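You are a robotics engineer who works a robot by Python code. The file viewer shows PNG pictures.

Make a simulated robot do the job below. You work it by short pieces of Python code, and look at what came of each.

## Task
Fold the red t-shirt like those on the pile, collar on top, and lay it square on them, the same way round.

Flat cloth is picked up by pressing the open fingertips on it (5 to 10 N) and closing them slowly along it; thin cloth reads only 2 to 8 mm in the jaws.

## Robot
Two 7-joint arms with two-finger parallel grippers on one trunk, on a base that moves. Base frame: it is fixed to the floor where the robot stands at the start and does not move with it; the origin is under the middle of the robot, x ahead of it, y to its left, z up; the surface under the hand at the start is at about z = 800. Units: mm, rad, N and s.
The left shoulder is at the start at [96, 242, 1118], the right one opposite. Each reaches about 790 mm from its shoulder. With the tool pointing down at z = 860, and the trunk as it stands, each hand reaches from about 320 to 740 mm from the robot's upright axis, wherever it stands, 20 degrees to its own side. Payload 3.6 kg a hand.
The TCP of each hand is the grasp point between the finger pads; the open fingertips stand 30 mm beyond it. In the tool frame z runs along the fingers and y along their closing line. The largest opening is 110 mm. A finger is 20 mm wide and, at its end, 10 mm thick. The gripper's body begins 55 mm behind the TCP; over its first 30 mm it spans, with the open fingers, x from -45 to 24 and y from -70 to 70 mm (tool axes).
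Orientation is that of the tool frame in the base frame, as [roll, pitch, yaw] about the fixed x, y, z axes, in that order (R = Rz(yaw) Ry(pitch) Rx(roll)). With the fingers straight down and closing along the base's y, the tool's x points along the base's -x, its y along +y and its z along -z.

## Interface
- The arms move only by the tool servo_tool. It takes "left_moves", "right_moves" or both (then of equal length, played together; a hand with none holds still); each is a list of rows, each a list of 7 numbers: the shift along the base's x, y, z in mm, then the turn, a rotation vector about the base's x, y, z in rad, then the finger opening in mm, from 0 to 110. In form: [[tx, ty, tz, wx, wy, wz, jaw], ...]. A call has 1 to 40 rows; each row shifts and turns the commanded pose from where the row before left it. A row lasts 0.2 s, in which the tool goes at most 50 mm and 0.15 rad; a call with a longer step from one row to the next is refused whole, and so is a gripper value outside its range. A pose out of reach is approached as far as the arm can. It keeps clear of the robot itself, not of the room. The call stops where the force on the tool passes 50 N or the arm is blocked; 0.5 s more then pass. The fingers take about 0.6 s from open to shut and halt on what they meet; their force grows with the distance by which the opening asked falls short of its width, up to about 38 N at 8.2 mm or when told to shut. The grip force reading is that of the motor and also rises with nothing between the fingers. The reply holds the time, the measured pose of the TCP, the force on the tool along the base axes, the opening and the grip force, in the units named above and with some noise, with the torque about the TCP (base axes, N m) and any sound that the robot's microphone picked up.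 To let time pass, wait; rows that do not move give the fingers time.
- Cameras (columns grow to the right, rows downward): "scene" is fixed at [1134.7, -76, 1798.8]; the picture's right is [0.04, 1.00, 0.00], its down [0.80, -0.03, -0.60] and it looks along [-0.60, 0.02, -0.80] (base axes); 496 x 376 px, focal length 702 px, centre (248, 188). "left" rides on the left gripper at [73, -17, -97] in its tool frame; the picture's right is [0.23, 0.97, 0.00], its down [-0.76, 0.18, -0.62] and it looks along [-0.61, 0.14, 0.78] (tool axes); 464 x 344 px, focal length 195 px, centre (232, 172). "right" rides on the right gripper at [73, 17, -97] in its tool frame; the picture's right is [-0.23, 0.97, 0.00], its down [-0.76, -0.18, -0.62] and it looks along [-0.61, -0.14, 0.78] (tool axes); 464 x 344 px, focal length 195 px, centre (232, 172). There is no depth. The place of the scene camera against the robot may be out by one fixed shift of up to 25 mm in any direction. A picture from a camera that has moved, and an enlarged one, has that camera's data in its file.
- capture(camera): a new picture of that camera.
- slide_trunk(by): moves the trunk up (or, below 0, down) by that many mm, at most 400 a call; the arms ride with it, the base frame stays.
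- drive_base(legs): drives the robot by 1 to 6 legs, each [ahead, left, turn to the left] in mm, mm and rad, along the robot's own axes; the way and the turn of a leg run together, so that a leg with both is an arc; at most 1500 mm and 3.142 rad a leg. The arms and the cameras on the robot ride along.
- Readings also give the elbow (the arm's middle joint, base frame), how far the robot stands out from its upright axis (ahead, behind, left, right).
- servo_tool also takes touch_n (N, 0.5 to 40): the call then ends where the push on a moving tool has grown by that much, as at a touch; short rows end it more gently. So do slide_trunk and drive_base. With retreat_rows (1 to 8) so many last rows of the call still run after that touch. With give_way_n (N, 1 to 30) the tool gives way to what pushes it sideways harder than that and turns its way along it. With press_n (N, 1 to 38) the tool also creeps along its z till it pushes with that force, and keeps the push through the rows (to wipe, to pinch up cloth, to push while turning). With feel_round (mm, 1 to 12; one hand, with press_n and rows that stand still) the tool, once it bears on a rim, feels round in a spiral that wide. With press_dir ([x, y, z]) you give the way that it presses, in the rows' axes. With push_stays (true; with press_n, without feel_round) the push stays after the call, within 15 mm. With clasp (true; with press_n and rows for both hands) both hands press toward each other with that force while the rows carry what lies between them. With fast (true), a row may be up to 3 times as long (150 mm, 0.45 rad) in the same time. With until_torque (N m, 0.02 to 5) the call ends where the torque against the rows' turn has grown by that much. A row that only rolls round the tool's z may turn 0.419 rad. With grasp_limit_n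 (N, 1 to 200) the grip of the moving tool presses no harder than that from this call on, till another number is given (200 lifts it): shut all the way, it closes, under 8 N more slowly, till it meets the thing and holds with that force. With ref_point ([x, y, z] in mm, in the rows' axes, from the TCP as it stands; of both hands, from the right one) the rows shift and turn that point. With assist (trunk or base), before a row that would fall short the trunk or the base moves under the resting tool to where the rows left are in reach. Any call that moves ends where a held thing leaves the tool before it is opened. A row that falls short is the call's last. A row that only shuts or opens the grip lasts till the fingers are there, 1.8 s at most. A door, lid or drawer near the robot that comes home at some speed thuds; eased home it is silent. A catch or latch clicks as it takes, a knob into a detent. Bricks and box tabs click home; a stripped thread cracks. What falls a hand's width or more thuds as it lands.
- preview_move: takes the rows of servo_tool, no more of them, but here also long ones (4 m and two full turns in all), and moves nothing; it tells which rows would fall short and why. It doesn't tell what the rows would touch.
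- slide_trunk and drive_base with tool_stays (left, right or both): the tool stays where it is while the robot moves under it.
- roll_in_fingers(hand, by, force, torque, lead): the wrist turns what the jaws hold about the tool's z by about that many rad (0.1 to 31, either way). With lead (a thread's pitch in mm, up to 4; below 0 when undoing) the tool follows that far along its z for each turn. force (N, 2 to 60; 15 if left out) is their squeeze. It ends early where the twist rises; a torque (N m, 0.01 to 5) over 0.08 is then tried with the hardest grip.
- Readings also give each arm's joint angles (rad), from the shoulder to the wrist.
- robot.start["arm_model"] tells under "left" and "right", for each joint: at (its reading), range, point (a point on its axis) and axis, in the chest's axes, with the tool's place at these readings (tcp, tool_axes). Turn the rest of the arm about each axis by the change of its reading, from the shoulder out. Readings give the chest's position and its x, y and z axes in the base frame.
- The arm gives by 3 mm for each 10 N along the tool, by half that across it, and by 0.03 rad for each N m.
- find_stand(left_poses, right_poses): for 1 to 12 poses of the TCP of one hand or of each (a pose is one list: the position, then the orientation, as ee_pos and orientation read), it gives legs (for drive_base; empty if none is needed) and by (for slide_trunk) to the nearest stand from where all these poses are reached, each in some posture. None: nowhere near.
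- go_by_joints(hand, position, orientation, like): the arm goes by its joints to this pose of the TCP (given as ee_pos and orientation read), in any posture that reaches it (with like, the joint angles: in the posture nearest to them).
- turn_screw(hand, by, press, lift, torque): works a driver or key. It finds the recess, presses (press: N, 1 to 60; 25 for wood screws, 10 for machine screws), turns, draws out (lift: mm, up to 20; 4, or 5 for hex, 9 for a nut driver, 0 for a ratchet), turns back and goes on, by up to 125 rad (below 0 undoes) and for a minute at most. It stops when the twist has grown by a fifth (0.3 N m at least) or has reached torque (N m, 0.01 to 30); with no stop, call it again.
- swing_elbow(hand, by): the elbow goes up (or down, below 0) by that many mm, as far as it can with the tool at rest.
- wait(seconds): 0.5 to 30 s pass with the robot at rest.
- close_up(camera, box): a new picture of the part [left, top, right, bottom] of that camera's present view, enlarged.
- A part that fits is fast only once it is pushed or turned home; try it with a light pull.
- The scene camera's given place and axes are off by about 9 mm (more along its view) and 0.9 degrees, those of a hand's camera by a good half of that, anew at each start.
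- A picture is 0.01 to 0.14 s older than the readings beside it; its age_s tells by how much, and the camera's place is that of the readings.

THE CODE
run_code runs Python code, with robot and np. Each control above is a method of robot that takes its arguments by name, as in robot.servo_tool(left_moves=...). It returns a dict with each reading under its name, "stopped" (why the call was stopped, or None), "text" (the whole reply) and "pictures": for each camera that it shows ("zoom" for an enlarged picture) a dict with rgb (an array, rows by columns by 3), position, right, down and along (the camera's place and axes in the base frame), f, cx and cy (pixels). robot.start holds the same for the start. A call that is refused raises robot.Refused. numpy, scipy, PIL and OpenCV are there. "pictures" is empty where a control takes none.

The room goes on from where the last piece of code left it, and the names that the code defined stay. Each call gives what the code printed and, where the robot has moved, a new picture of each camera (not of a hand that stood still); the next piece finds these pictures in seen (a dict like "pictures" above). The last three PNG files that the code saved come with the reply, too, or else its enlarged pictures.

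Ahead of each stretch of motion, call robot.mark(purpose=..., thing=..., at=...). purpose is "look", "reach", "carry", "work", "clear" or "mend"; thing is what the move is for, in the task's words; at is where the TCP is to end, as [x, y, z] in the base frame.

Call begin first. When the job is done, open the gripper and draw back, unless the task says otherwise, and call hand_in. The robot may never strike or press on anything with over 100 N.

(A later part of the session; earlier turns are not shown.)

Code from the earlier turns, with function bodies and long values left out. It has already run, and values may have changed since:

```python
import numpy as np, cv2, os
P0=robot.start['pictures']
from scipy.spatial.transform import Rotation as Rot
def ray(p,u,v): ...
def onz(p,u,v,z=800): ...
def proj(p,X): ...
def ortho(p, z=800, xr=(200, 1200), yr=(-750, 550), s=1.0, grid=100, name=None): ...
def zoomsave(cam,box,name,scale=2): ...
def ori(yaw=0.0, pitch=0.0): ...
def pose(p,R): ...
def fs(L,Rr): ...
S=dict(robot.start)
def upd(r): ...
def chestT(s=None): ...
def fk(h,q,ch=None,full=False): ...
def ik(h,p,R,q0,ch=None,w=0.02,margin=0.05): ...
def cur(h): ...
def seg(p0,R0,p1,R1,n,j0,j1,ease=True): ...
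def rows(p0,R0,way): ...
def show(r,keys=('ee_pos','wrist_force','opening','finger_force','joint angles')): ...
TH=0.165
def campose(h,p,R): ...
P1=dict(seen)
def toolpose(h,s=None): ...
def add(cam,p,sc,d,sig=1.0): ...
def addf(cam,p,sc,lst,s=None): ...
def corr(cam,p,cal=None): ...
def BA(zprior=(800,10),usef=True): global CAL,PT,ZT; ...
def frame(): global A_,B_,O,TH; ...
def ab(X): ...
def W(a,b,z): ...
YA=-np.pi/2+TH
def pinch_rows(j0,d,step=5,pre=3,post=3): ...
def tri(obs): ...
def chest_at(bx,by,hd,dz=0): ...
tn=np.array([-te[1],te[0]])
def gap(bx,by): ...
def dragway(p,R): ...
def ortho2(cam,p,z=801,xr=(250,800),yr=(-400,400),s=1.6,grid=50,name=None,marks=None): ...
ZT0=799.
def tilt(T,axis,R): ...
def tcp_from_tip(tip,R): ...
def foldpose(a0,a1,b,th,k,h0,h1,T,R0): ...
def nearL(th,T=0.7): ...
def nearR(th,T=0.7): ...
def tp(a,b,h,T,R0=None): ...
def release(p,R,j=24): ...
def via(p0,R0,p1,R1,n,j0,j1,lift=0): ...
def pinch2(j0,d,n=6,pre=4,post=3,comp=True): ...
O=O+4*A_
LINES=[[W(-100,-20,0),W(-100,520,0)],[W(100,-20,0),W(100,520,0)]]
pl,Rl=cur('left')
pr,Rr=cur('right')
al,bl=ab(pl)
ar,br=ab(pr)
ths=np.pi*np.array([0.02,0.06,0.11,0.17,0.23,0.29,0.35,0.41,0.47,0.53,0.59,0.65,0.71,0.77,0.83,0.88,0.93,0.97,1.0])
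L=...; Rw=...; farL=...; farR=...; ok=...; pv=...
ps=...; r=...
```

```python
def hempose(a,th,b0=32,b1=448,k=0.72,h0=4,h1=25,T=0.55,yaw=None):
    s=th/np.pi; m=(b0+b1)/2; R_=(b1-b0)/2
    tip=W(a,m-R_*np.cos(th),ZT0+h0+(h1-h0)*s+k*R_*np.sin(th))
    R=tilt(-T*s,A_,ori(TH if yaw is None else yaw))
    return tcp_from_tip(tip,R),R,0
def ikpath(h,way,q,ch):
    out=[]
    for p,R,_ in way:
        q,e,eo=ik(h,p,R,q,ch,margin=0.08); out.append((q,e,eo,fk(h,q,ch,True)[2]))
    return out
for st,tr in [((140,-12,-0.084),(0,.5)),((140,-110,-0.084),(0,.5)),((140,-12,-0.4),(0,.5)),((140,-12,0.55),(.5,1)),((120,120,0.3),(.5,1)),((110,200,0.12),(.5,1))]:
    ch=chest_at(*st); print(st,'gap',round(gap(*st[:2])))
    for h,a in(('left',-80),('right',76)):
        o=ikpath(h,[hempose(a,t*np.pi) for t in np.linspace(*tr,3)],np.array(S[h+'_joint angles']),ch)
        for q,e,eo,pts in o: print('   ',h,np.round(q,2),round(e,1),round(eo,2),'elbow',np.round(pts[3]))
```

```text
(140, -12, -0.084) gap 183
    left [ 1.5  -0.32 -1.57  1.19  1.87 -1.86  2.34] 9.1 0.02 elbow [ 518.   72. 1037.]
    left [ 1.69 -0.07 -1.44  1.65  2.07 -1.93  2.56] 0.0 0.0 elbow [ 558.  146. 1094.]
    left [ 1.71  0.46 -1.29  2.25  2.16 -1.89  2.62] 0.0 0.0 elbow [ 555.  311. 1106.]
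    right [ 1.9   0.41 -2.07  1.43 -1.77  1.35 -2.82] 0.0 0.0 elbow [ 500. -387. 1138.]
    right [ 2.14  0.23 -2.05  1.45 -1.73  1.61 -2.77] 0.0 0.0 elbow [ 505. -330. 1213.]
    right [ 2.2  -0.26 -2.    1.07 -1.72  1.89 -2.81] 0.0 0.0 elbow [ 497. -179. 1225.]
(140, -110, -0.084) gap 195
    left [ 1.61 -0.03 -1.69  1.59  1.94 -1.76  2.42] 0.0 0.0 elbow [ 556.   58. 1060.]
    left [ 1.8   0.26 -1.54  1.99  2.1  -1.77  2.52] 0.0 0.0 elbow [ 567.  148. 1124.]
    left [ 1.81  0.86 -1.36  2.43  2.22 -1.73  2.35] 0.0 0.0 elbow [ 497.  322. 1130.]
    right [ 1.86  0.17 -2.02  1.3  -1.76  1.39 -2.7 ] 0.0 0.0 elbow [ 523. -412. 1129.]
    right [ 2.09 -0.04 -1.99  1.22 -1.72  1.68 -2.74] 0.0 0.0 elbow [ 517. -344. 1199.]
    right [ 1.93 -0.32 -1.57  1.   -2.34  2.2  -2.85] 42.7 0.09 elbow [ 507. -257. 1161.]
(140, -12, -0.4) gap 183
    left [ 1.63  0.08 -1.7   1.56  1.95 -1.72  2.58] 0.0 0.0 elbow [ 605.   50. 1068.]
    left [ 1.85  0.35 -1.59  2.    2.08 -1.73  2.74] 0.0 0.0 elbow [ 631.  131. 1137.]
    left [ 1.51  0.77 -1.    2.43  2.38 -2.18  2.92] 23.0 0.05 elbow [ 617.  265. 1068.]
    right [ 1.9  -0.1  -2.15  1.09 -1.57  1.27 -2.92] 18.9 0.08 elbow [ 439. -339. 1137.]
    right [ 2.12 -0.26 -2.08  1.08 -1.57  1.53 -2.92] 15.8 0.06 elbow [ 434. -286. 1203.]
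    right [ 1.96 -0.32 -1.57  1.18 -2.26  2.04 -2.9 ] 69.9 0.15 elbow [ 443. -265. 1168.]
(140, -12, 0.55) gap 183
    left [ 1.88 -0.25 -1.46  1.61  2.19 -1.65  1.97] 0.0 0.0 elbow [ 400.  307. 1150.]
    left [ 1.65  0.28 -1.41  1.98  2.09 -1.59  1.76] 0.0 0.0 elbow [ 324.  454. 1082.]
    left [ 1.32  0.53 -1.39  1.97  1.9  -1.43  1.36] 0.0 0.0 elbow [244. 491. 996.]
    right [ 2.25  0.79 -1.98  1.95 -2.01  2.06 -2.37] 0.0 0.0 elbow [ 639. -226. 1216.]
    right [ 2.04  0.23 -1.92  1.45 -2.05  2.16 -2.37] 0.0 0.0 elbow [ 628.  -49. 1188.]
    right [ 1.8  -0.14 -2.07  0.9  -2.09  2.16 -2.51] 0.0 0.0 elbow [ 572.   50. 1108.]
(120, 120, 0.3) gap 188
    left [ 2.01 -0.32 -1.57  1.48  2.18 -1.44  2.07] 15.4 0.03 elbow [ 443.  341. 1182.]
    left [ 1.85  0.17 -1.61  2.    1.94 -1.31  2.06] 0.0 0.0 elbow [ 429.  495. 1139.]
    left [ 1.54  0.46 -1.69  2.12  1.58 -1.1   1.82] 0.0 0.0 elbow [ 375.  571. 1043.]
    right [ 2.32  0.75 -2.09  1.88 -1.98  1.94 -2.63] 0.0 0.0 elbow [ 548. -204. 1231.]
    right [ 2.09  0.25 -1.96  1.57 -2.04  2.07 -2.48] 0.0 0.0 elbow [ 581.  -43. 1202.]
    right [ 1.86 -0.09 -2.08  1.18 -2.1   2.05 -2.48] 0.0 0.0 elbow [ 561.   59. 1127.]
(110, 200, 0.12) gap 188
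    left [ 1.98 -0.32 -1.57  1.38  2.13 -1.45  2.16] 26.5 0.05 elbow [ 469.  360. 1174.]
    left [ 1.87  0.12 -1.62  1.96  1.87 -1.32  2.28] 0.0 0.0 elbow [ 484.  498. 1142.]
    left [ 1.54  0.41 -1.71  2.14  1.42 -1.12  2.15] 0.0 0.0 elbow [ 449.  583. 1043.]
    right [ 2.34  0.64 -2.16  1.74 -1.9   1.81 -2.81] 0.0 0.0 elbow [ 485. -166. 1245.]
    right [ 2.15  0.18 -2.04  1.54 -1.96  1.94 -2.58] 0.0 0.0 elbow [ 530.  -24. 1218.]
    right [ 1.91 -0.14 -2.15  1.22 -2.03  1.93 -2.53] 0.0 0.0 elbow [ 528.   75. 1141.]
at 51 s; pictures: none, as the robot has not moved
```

```python
def stand(b,g=180):
    # base point with shirt coordinate b and gap g from the table edge
    p0=W(0,b,0)[:2]; k=(gap(*p0)-g)/(A_[:2]@tn); return p0+A_[:2]*k
def hp(a,b,h,T,yaw=None):
    R=tilt(-T,A_,ori(TH if yaw is None else yaw)); return tcp_from_tip(W(a,b,ZT0+h),R),R,0
for hd in (0.15,0.3):
  for bb,pts_ in [(140,[(19,30,0),(32,2,0),(105,125,0.15)]),(440,[(405,125,0.15),(448,25,0.55),(480,70,0.55)]),(290,[(250,40,-0.0),(250,3,0.25),(300,290,0)])]:
    st=(*stand(bb),hd); ch=chest_at(*st); print(np.round(st,2))
    for h,a in(('left',-80),('right',76)):
        T_=[(b,hh,(T if bb!=290 else -T)) for b,hh,T in pts_]
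        o=ikpath(h,[hp(a,*x) for x in T_],np.array(S[h+'_joint angles']),ch)
        for q,e,eo,pts in o: print('   ',h,np.round(q,2),round(e,1),round(eo,2),'elbow',np.round(pts[3]))
```

```text
[ 1.6271e+02 -1.7891e+02  1.5000e-01]
    left [ 1.67 -0.15 -1.69  1.62  2.01 -1.77  2.34] 0.0 0.0 elbow [ 530.   46. 1081.]
    left [ 1.61 -0.11 -1.73  1.65  1.93 -1.74  2.32] 0.0 0.0 elbow [ 528.   58. 1062.]
    left [ 1.82  0.24 -1.53  2.04  2.13 -1.75  2.36] 0.0 0.0 elbow [ 520.  165. 1132.]
    right [ 1.91  0.46 -1.96  1.65 -1.9   1.46 -2.41] 0.0 0.0 elbow [ 597. -473. 1143.]
    right [ 1.85  0.41 -1.97  1.61 -1.93  1.41 -2.37] 0.0 0.0 elbow [ 601. -458. 1126.]
    right [ 2.08  0.13 -1.9   1.43 -1.84  1.78 -2.47] 0.0 0.0 elbow [ 593. -371. 1200.]
[127.85 119.3    0.15]
    left [ 1.92  0.23 -1.61  2.08  2.12 -1.62  2.34] 0.0 0.0 elbow [ 483.  461. 1159.]
    left [ 1.43  0.67 -1.61  2.29  1.48 -1.19  1.96] 0.0 0.0 elbow [ 402.  580. 1026.]
    left [ 1.54  0.8  -1.56  2.38  1.66 -1.21  1.92] 0.0 0.0 elbow [ 383.  609. 1060.]
    right [ 1.99  0.17 -1.77  1.49 -2.    1.91 -2.47] 0.0 0.0 elbow [ 565.  -83. 1178.]
    right [ 1.77 -0.32 -2.01  0.92 -2.25  2.16 -2.68] 0.0 0.0 elbow [ 524.   60. 1103.]
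    right [ 1.72 -0.32 -1.71  0.92 -2.72  2.51 -2.92] 10.8 0.02 elbow [ 522.   62. 1096.]
[145.28 -29.81   0.15]
    left [ 1.74  0.1  -1.72  1.93  2.   -1.73  2.38] 0.0 0.0 elbow [ 512.  273. 1099.]
    left [ 1.75 -0.1  -1.87  1.71  2.14 -1.85  2.41] 0.0 0.0 elbow [ 515.  210. 1098.]
    left [ 2.34  0.28 -1.5   1.9   2.78 -1.96  2.29] 1.5 0.01 elbow [ 452.  321. 1281.]
    right [ 1.91  0.24 -1.94  1.54 -1.85  1.47 -2.32] 0.0 0.0 elbow [ 587. -255. 1148.]
    right [ 1.75  0.41 -1.86  1.61 -1.85  1.22 -2.31] 0.0 0.0 elbow [ 584. -306. 1101.]
    right [ 2.35  0.06 -1.79  1.21 -1.63  1.98 -2.7 ] 0.0 0.0 elbow [ 539. -204. 1280.]
[ 162.71 -178.91    0.3 ]
    left [ 1.57 -0.32 -1.62  1.45  1.98 -1.91  2.25] 0.0 0.0 elbow [ 486.   42. 1055.]
    left [ 1.51 -0.28 -1.65  1.48  1.91 -1.87  2.22] 0.0 0.0 elbow [ 483.   55. 1036.]
    left [ 1.73  0.05 -1.45  1.89  2.14 -1.89  2.3 ] 0.0 0.0 elbow [ 484.  160. 1104.]
    right [ 1.89  0.72 -1.93  1.83 -2.01  1.51 -2.34] 0.0 0.0 elbow [ 621. -483. 1134.]
    right [ 1.82  0.67 -1.94  1.79 -2.04  1.46 -2.29] 0.0 0.0 elbow [ 626. -469. 1118.]
    right [ 2.08  0.37 -1.89  1.64 -1.91  1.81 -2.36] 0.0 0.0 elbow [ 628. -380. 1197.]
[127.85 119.3    0.3 ]
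    left [ 1.89  0.06 -1.58  1.93  2.14 -1.66  2.23] 0.0 0.0 elbow [ 448.  460. 1150.]
    left [ 1.4   0.48 -1.56  2.15  1.58 -1.25  1.85] 0.0 0.0 elbow [ 369.  571. 1010.]
    left [ 1.5   0.59 -1.5   2.24  1.74 -1.29  1.83] 0.0 0.0 elbow [ 356.  600. 1043.]
    right [ 2.05  0.39 -1.83  1.69 -1.96  1.86 -2.34] 0.0 0.0 elbow [ 595.  -87. 1188.]
    right [ 1.88 -0.1  -2.1   1.21 -2.05  2.02 -2.44] 0.0 0.0 elbow [ 568.   61. 1133.]
    right [ 1.96 -0.19 -2.09  1.1  -2.    2.11 -2.54] 0.0 0.0 elbow [ 551.   86. 1156.]
[145.28 -29.81   0.3 ]
    left [ 1.71 -0.07 -1.7   1.78  2.02 -1.77  2.26] 0.0 0.0 elbow [ 474.  272. 1092.]
    left [ 1.72 -0.27 -1.85  1.55  2.15 -1.9   2.3 ] 0.0 0.0 elbow [ 476.  210. 1090.]
    left [ 2.26  0.1  -1.42  1.75  2.77 -2.05  2.26] 0.0 0.0 elbow [ 427.  313. 1267.]
    right [ 1.91  0.48 -1.93  1.74 -1.93  1.49 -2.21] 0.0 0.0 elbow [ 618. -262. 1146.]
    right [ 1.75  0.65 -1.85  1.79 -1.93  1.22 -2.2 ] 0.0 0.0 elbow [ 610. -313. 1101.]
    right [ 2.36  0.3  -1.79  1.43 -1.67  1.98 -2.56] 0.0 0.0 elbow [ 575. -217. 1280.]
at 51 s; pictures: none, as the robot has not moved
```

```python
def basepose(): return np.array(S['robot x, y, heading'],float)
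def leg_to(b0,b1):
    d=np.array(b1[:2])-b0[:2]; c,s=np.cos(b0[2]),np.sin(b0[2]); dl=np.array([c*d[0]+s*d[1],-s*d[0]+c*d[1]]); w=b1[2]-b0[2]
    V=np.eye(2) if abs(w)<1e-6 else np.array([[np.sin(w),-(1-np.cos(w))],[1-np.cos(w),np.sin(w)]])/w
    v=np.linalg.solve(V,dl); return [float(v[0]),float(v[1]),float(w)]
def ride(p,R,b0,b1):
    Rz=Rot.from_rotvec([0,0,b1[2]-b0[2]]); return Rz.apply(np.array(p)-[b0[0],b0[1],0])+[b1[0],b1[1],0],Rz*R
ST1=np.r_[stand(110,183),0.27]; b0=basepose()
pl,Rl=cur('left'); pr,Rr=cur('right')
hl=ride(*hp(-80,19,60,0)[:2],ST1,b0); hr=ride(*hp(76,19,60,0)[:2],ST1,b0)
wl=[(pl+[0,0,1],Rl,12),(pl+[0,0,3],Rl,24),(pl-A_*6+[0,0,8],Rl,24),(pl-A_*14+[0,0,22],tilt(0.08,B_,Rl),24),(pl-A_*16+[0,0,42],tilt(0.2,B_,Rl),24)]
wr=[(pr+[0,0,1],Rr,12),(pr+[0,0,2],Rr,24),(pr-A_*12+[0,0,3],Rr,24),(pr-A_*26+[0,0,9],Rr,24),(pr-A_*34+[0,0,32],Rr,24)]
wl2=via(wl[-1][0],wl[-1][1],*hl,12,24,30,15); wr2=via(wr[-1][0],wr[-1][1],*hr,12,24,30,15)
L=rows(pl,Rl,wl+wl2);Rw=rows(pr,Rr,wr+wr2)
pv=robot.preview_move(left_moves=L,right_moves=Rw)['text'];print(pv,hl[0],hr[0],leg_to(b0,ST1))
if 'every row' in pv:
    robot.mark(purpose='clear',thing='far fold of the red t-shirt',at=[float(x) for x in wl[-1][0]])
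    r=upd(robot.servo_tool(left_moves=L[:5],right_moves=Rw[:5])); show(r)
    robot.mark(purpose='reach',thing='hem corners of the red t-shirt',at=[float(x) for x in hp(-80,19,60,0)[0]])
    r=upd(robot.servo_tool(left_moves=L[5:],right_moves=Rw[5:])); show(r)
    Pb=robot.capture(camera='scene')['pictures']['scene']
    ortho2('scene',Pb,z=805,xr=(350,780),yr=(-330,300),s=2,name='a.png',marks=LINES);
```

```text
every row is in reach [ 484.62472536 -173.94804751  889.        ] [ 637.58384347 -204.59944529  889.        ] [4.260652259750894, -199.2870275783169, 0.35400000000000004]
t 52.9 stopped: None
  left ee_pos=[514.6, 125.1, 889.0] wrist_force=[-0.1, 0.1, -0.2] opening=24.1 finger_force=0.0 joint angles=[1.686, 0.798, -1.658, 2.477, 1.864, -1.95, 0.986]
  right ee_pos=[629.6, -233.1, 868.9] wrist_force=[0.2, -0.3, -0.2] opening=23.8 finger_force=0.1 joint angles=[1.564, 0.906, -1.606, 2.157, -2.663, 1.461, -0.862]
t 56.0 stopped: None
  left ee_pos=[484.9, -174.4, 888.9] wrist_force=[-0.2, 0.2, -0.3] opening=30.1 finger_force=0.1 joint angles=[1.815, -0.213, -1.717, 1.593, 2.119, -1.705, 2.204]
  right ee_pos=[637.3, -205.0, 888.6] wrist_force=[0.3, 0.6, -0.2] opening=29.7 finger_force=0.1 joint angles=[1.873, 0.616, -1.81, 1.765, -2.025, 1.635, -2.379]
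at 56 s; pictures: scene, right, left, a.png
```

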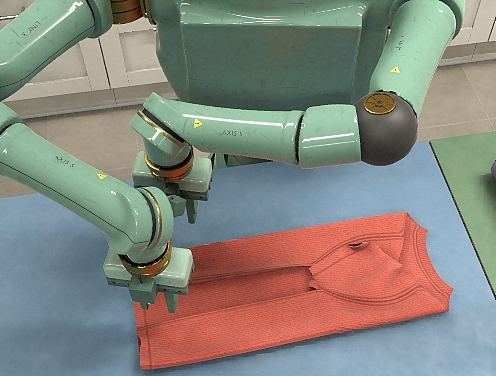

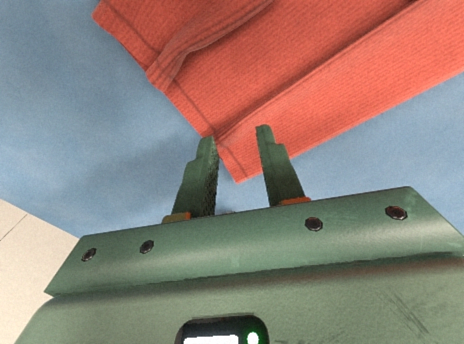

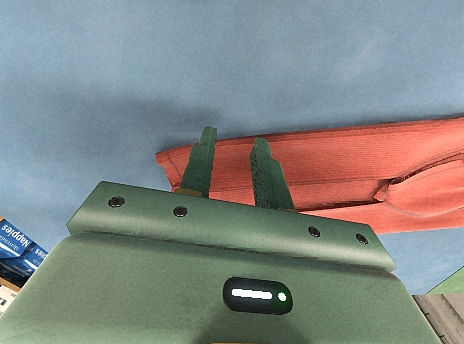

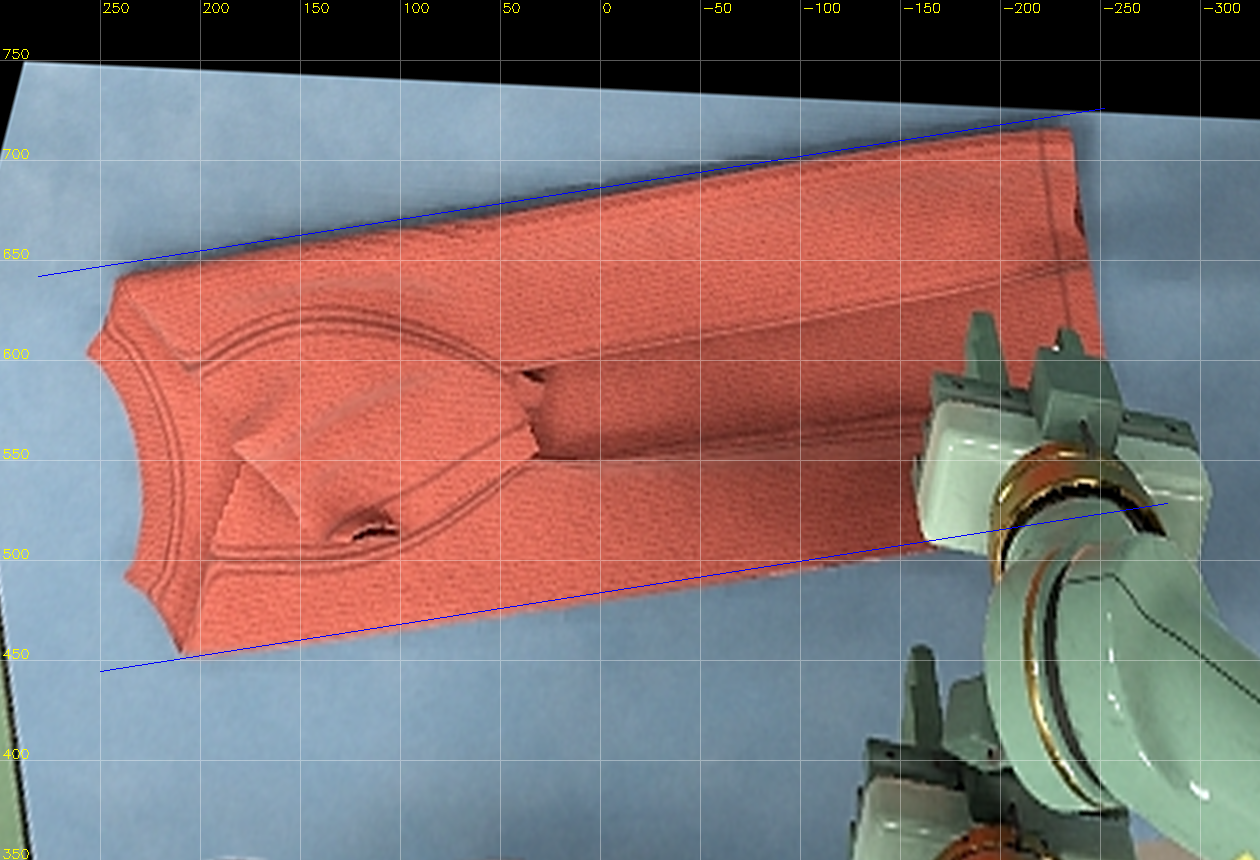

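```python
r=upd(robot.drive_base(legs=[leg_to(basepose(),ST1)])); show(r); print(basepose(),ST1,gap(*basepose()[:2]))
print(ab(cur('left')[0]),ab(cur('right')[0]))
zl6=zoomsave('left',[130,40,330,190],'a.png',2)
zr6=zoomsave('right',[130,40,330,190],'b.png',2)
```

```text
t 58.1 stopped: None
  left ee_pos=[544.0, -246.3, 889.0] wrist_force=[0.1, 0.1, -0.3] opening=30.1 finger_force=0.1 joint angles=[1.815, -0.213, -1.717, 1.595, 2.117, -1.705, 2.204]
  right ee_pos=[697.6, -222.7, 888.1] wrist_force=[-0.1, 0.4, 0.2] opening=29.7 finger_force=0.1 joint angles=[1.873, 0.616, -1.81, 1.765, -2.025, 1.635, -2.377]
[ 165.    -210.7      0.268] [ 163.23062997 -209.19776611    0.27      ] 181.41702927552143
[-78.74048999  14.10374888] [76.66084722 13.5168983 ]
at 58 s; pictures: scene, right, left, a.png, b.png
```

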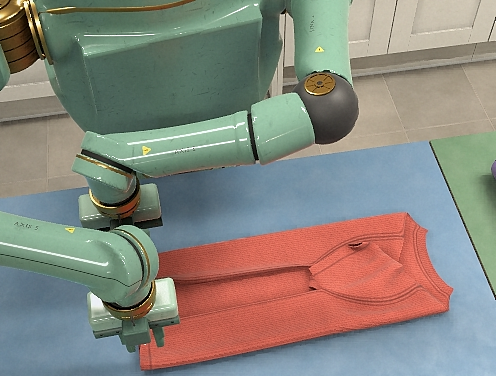

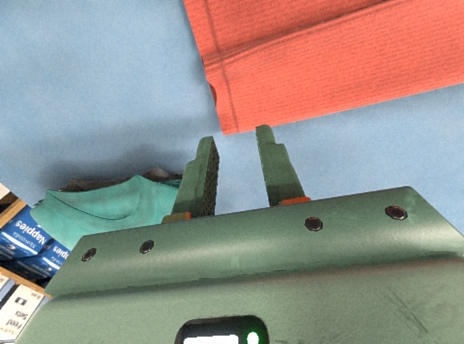

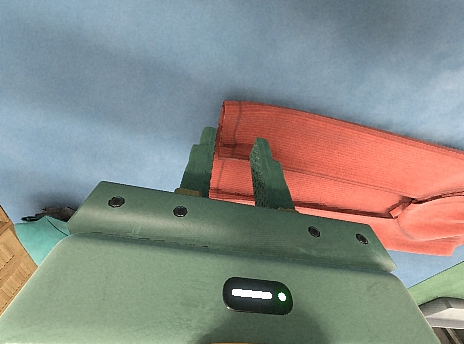

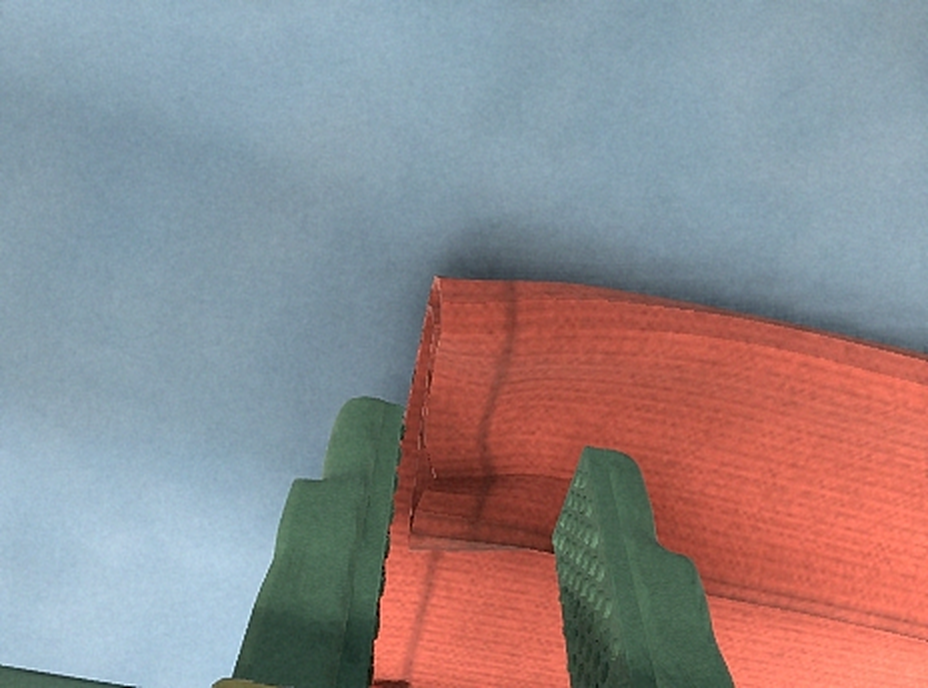

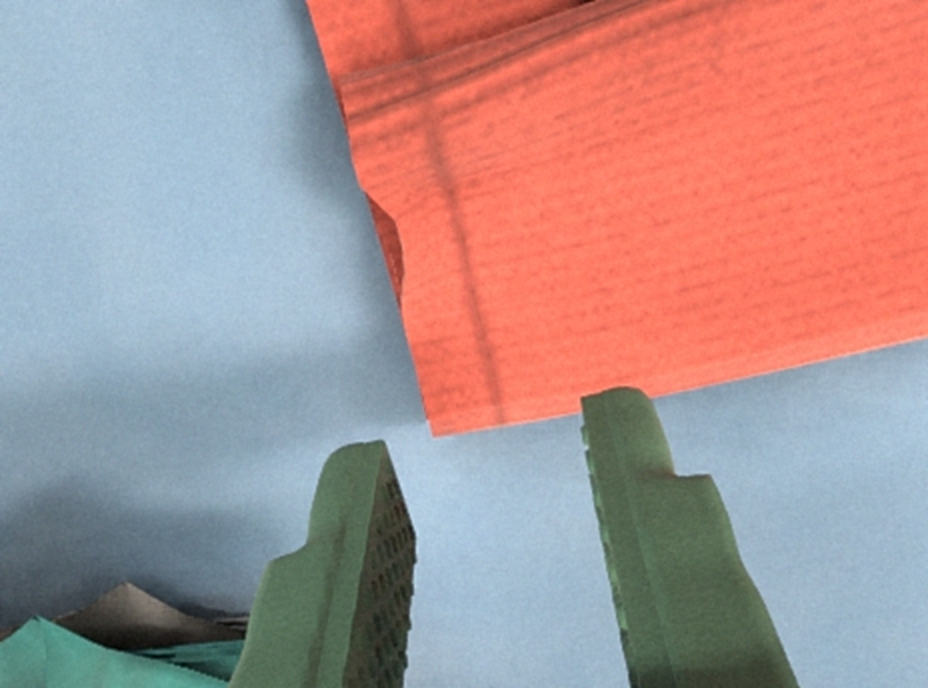

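```python
P6=dict(seen);S6=dict(S)
for z in (802,808):
    print(z,'L',[np.round(ab(onz(corr('left',zl6),u/2,v/2,z)),1).tolist() for u,v in[(437,276),(402,420),(375,680),(700,303)]])
    print(z,'R',[np.round(ab(onz(corr('right',zr6),u/2,v/2,z)),1).tolist() for u,v in[(432,436),(402,310),(340,100),(307,0),(900,343)]])
zp6=zoomsave('right',[20,150,200,260],'a.png',2.5)
ortho2('right',P0['right'],z=0,xr=(-300,1700),yr=(-1900,100),s=0.5,grid=200,name='b.png')
ortho2('right',P1['right'],z=0,xr=(0,2400),yr=(-2200,200),s=0.42,grid=200,name='c.png');
```

```text
802 L [[-93.0, 2.2], [-56.8, 0.7], [32.4, 7.8], [-100.1, 60.9]]
802 R [[96.0, -2.3], [65.9, -0.5], [25.6, -0.2], [9.7, -0.7], [99.5, 102.7]]
808 L [[-95.1, 1.9], [-59.9, 0.5], [26.5, 7.4], [-101.9, 58.9]]
808 R [[93.0, -1.3], [63.8, 0.5], [24.8, 0.7], [9.5, 0.2], [96.3, 100.3]]
at 58 s; pictures: a.png, b.png, c.png
```

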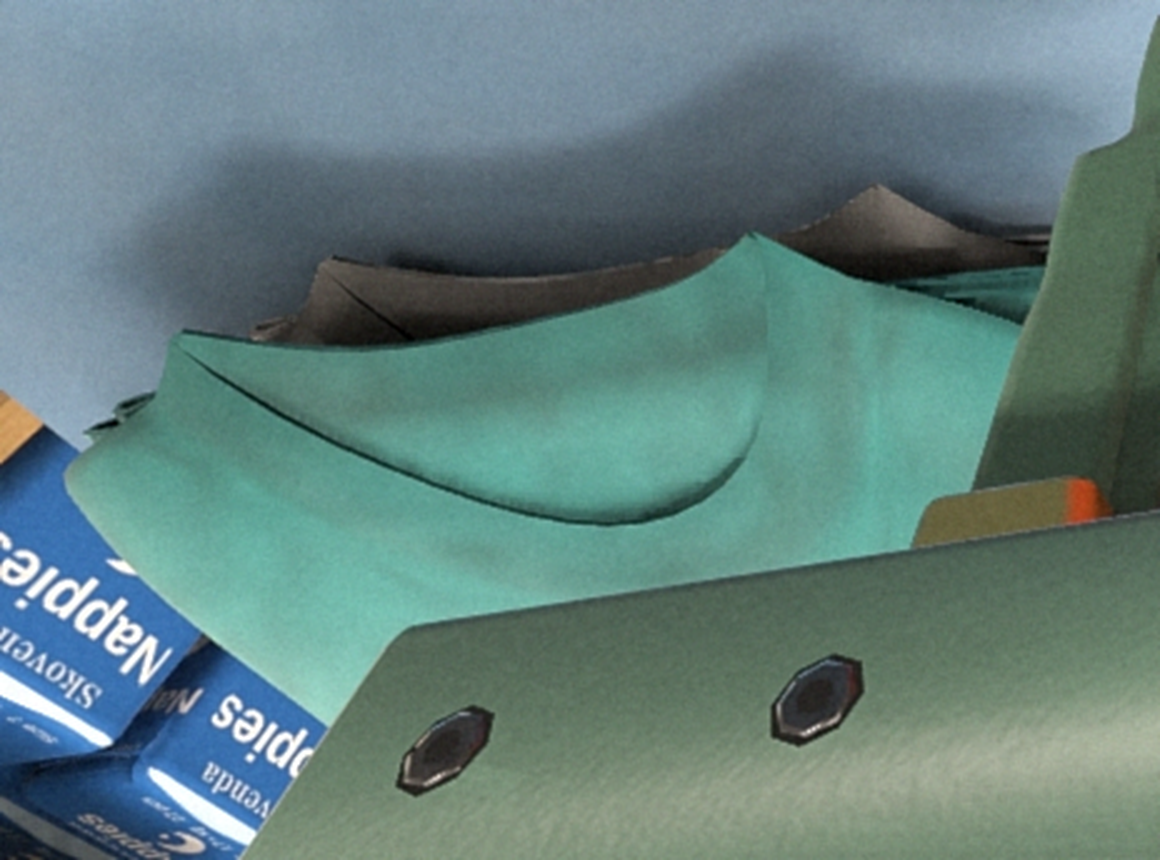

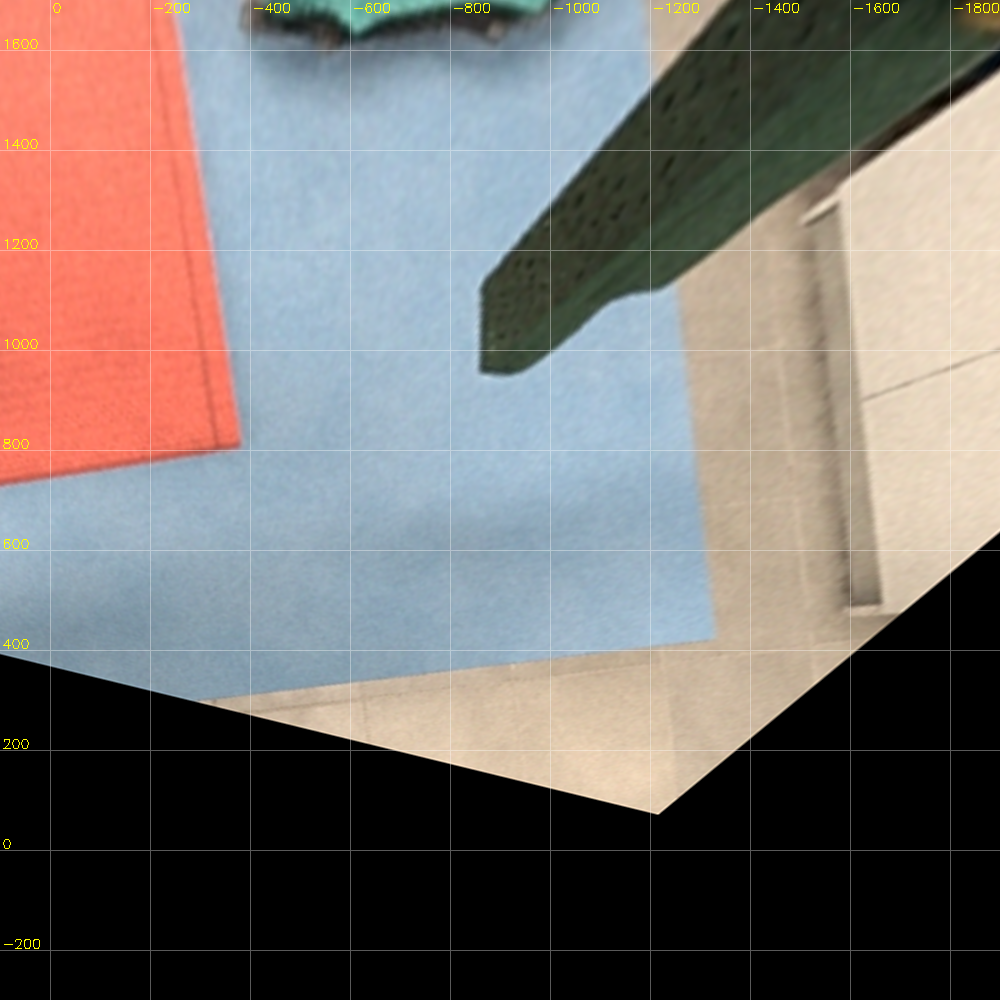

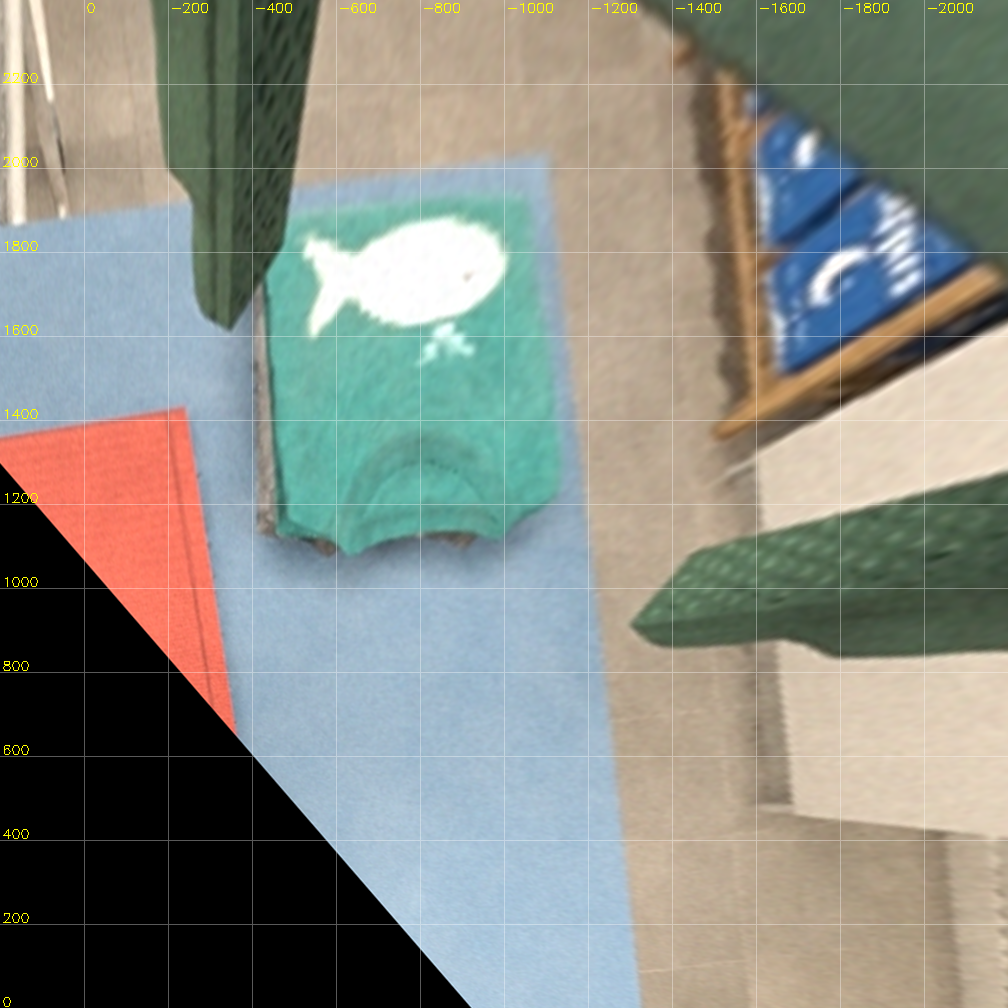

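```python
gl=W(-78,21,838); gr=W(77,18.5,838)
pl,Rl=cur('left'); pr,Rr=cur('right')
wl=seg(pl,Rl,gl,ori(TH),4,30,30); wr=seg(pr,Rr,gr,ori(TH),4,30,30)
L=rows(pl,Rl,wl);Rw=rows(pr,Rr,wr)
pv=robot.preview_move(left_moves=L+[[0,0,-8,0,0,0,30]],right_moves=Rw+[[0,0,-8,0,0,0,30]])['text'];print(pv)
if 'every row' in pv:
    robot.mark(purpose='reach',thing='pinch the hem corners of the red t-shirt',at=[float(gl[0]),float(gl[1]),832.])
    r=upd(robot.servo_tool(left_moves=L,right_moves=Rw)); show(r)
    dn=[[0,0,-2,0,0,0,30]]*7
    r=upd(robot.servo_tool(left_moves=dn,right_moves=dn,touch_n=3)); show(r)
    za=zoomsave('left',[180,100,300,190],'a.png',2)
    zb=zoomsave('right',[180,100,300,190],'b.png',2)
```

```text
every row is in reach
t 59.3 stopped: None
  left ee_pos=[542.9, -238.9, 838.0] wrist_force=[-0.1, -0.1, 0.2] opening=30.1 finger_force=0.0 joint angles=[1.71, -0.201, -1.792, 1.585, 1.988, -1.637, 2.171]
  right ee_pos=[697.2, -217.7, 838.6] wrist_force=[0.1, 0.0, -0.2] opening=29.7 finger_force=0.2 joint angles=[1.773, 0.585, -1.838, 1.721, -2.075, 1.545, -2.334]
t 60.8 stopped: stopped in row 5 (left hand): the force on the tool changed by as much as was asked; the commanded pose now lies on the row's line, as far along as the tool got
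  left ee_pos=[543.6, -239.1, 833.3] wrist_force=[-0.2, 0.0, 1.4] opening=30.1 finger_force=0.1 joint angles=[1.702, -0.202, -1.799, 1.576, 1.976, -1.63, 2.164]
  right ee_pos=[696.9, -217.3, 833.9] wrist_force=[0.8, -0.2, 1.2] opening=29.7 finger_force=0.0 joint angles=[1.768, 0.576, -1.845, 1.712, -2.08, 1.545, -2.33]
at 61 s; pictures: scene, right, left, a.png, b.png
```

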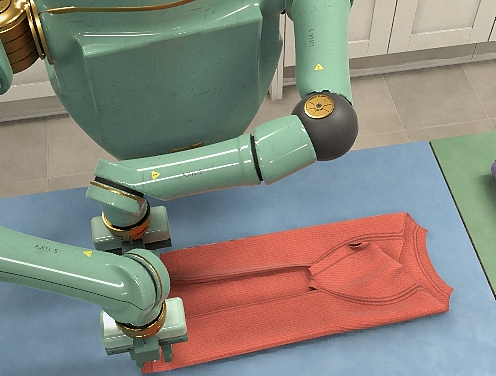

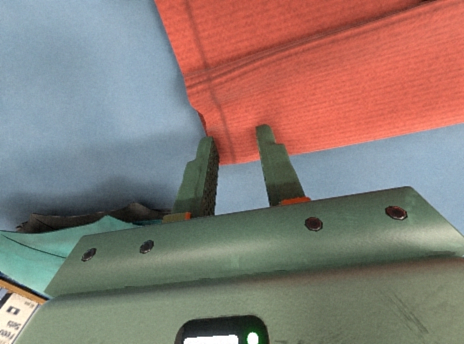

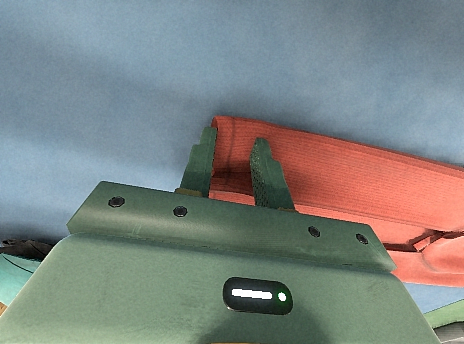

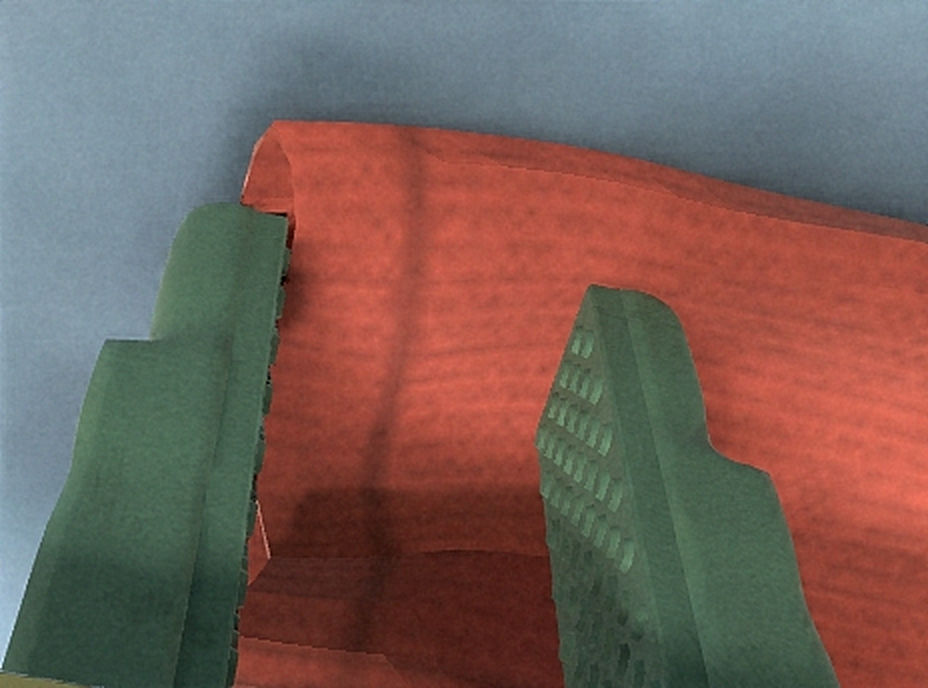

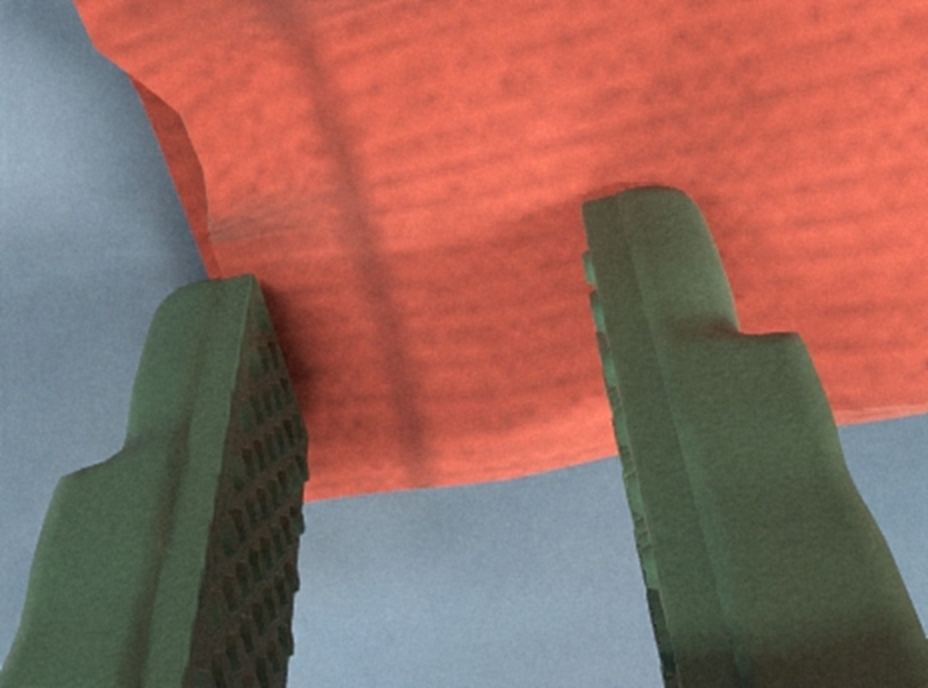

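```python
def pinch3(js,d,pre=3,post=3):
    out=[[0,0,0,0,0,0,float(js[0])]]*pre
    for a,b in zip(js[:-1],js[1:]):
        k=(a-max(b,6))/2
        out.append([float(d[0]*k),float(d[1]*k),0,0,0,0,float(b)])
    return out+[[0,0,0,0,0,0,0]]*post
js=[30,25,20,15,10,0]
r=upd(robot.servo_tool(left_moves=pinch3(js,B_),right_moves=pinch3(js,B_),press_n=7)); show(r)
print(ab(cur('left')[0]),ab(cur('right')[0]))
za=zoomsave('left',[160,80,320,200],'a.png',2)
zb=zoomsave('right',[160,80,320,200],'b.png',2)
```

```text
t 63.1 stopped: None
  left ee_pos=[541.2, -228.4, 831.9] wrist_force=[0.0, -1.6, 6.8] opening=2.8 finger_force=8.9 joint angles=[1.703, -0.162, -1.805, 1.625, 1.955, -1.614, 2.175]
  right ee_pos=[694.9, -205.8, 832.2] wrist_force=[-0.2, -1.8, 6.7] opening=2.8 finger_force=12.5 joint angles=[1.759, 0.546, -1.84, 1.696, -2.084, 1.536, -2.316]
[-78.7212343   32.22140958] [76.62328979 30.63117858]
at 63 s; pictures: scene, right, left, a.png, b.png
```

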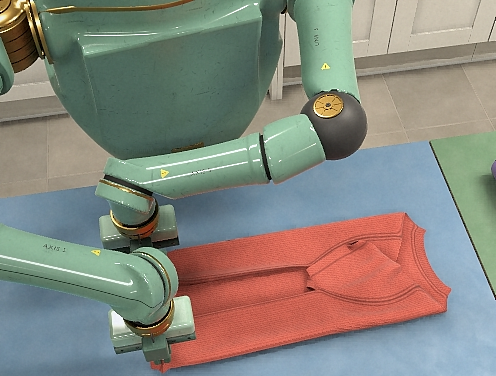

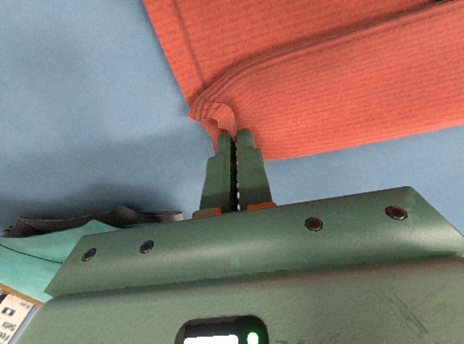

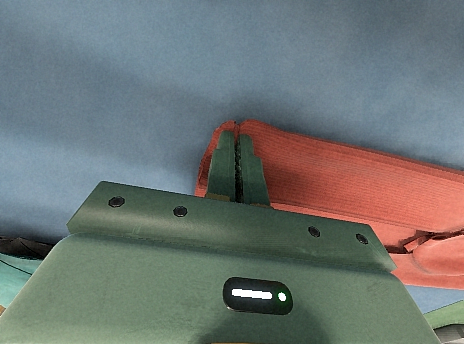

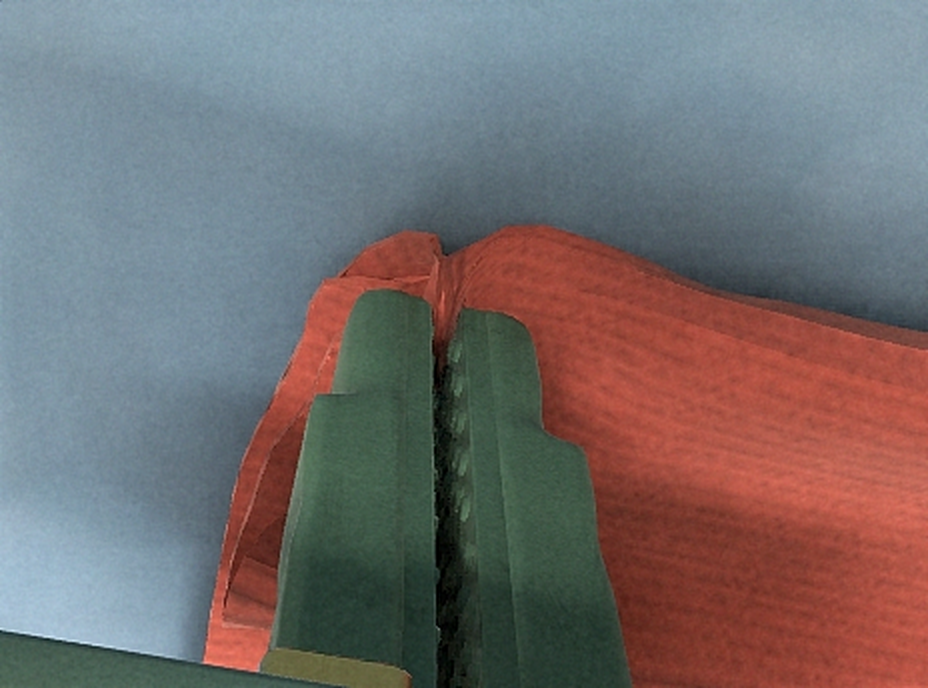

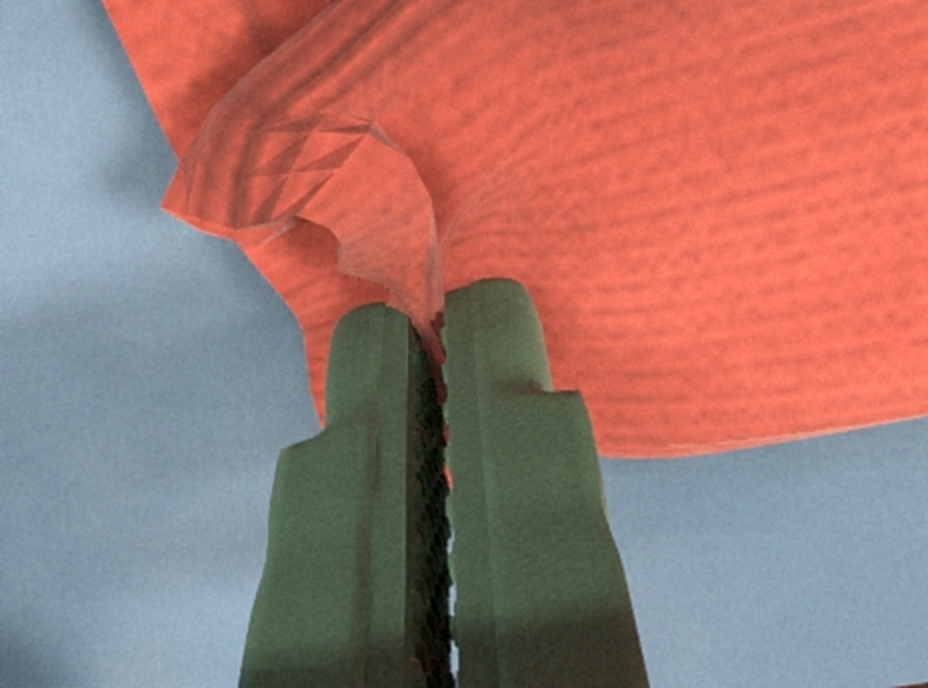

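```python
pl,Rl=cur('left'); pr,Rr=cur('right')
path=[(32,4,0),(32,9,0),(34,18,0.01),(38,32,0.03),(45,50,0.05),(54,68,0.07),(62,80,0.09)]
wl=[hp(-78.7,b,h,T) for b,h,T in path]; wr=[hp(76.6,b-1,h,T) for b,h,T in path]
robot.mark(purpose='work',thing='fold the hem of the red t-shirt up to the collar',at=[float(x) for x in hp(-80,445,25,0.55)[0]])
r=upd(robot.servo_tool(left_moves=rows(pl,Rl,wl),right_moves=rows(pr,Rr,wr))); show(r)
za=zoomsave('left',[130,60,370,240],'a.png',2)
zb=zoomsave('right',[110,20,350,200],'b.png',2)
zc=zoomsave('scene',[90,200,330,376],'c.png',2)
```

```text
t 65.1 stopped: None
  left ee_pos=[536.8, -195.5, 906.5] wrist_force=[0.0, 0.0, -0.3] opening=2.8 finger_force=8.3 joint angles=[1.848, 0.009, -1.691, 1.833, 2.072, -1.618, 2.189]
  right ee_pos=[689.8, -172.7, 906.2] wrist_force=[0.3, 0.3, 0.0] opening=2.8 finger_force=13.0 joint angles=[1.932, 0.405, -1.838, 1.637, -2.0, 1.744, -2.36]
at 65 s; pictures: scene, right, left, a.png, b.png, c.png
```

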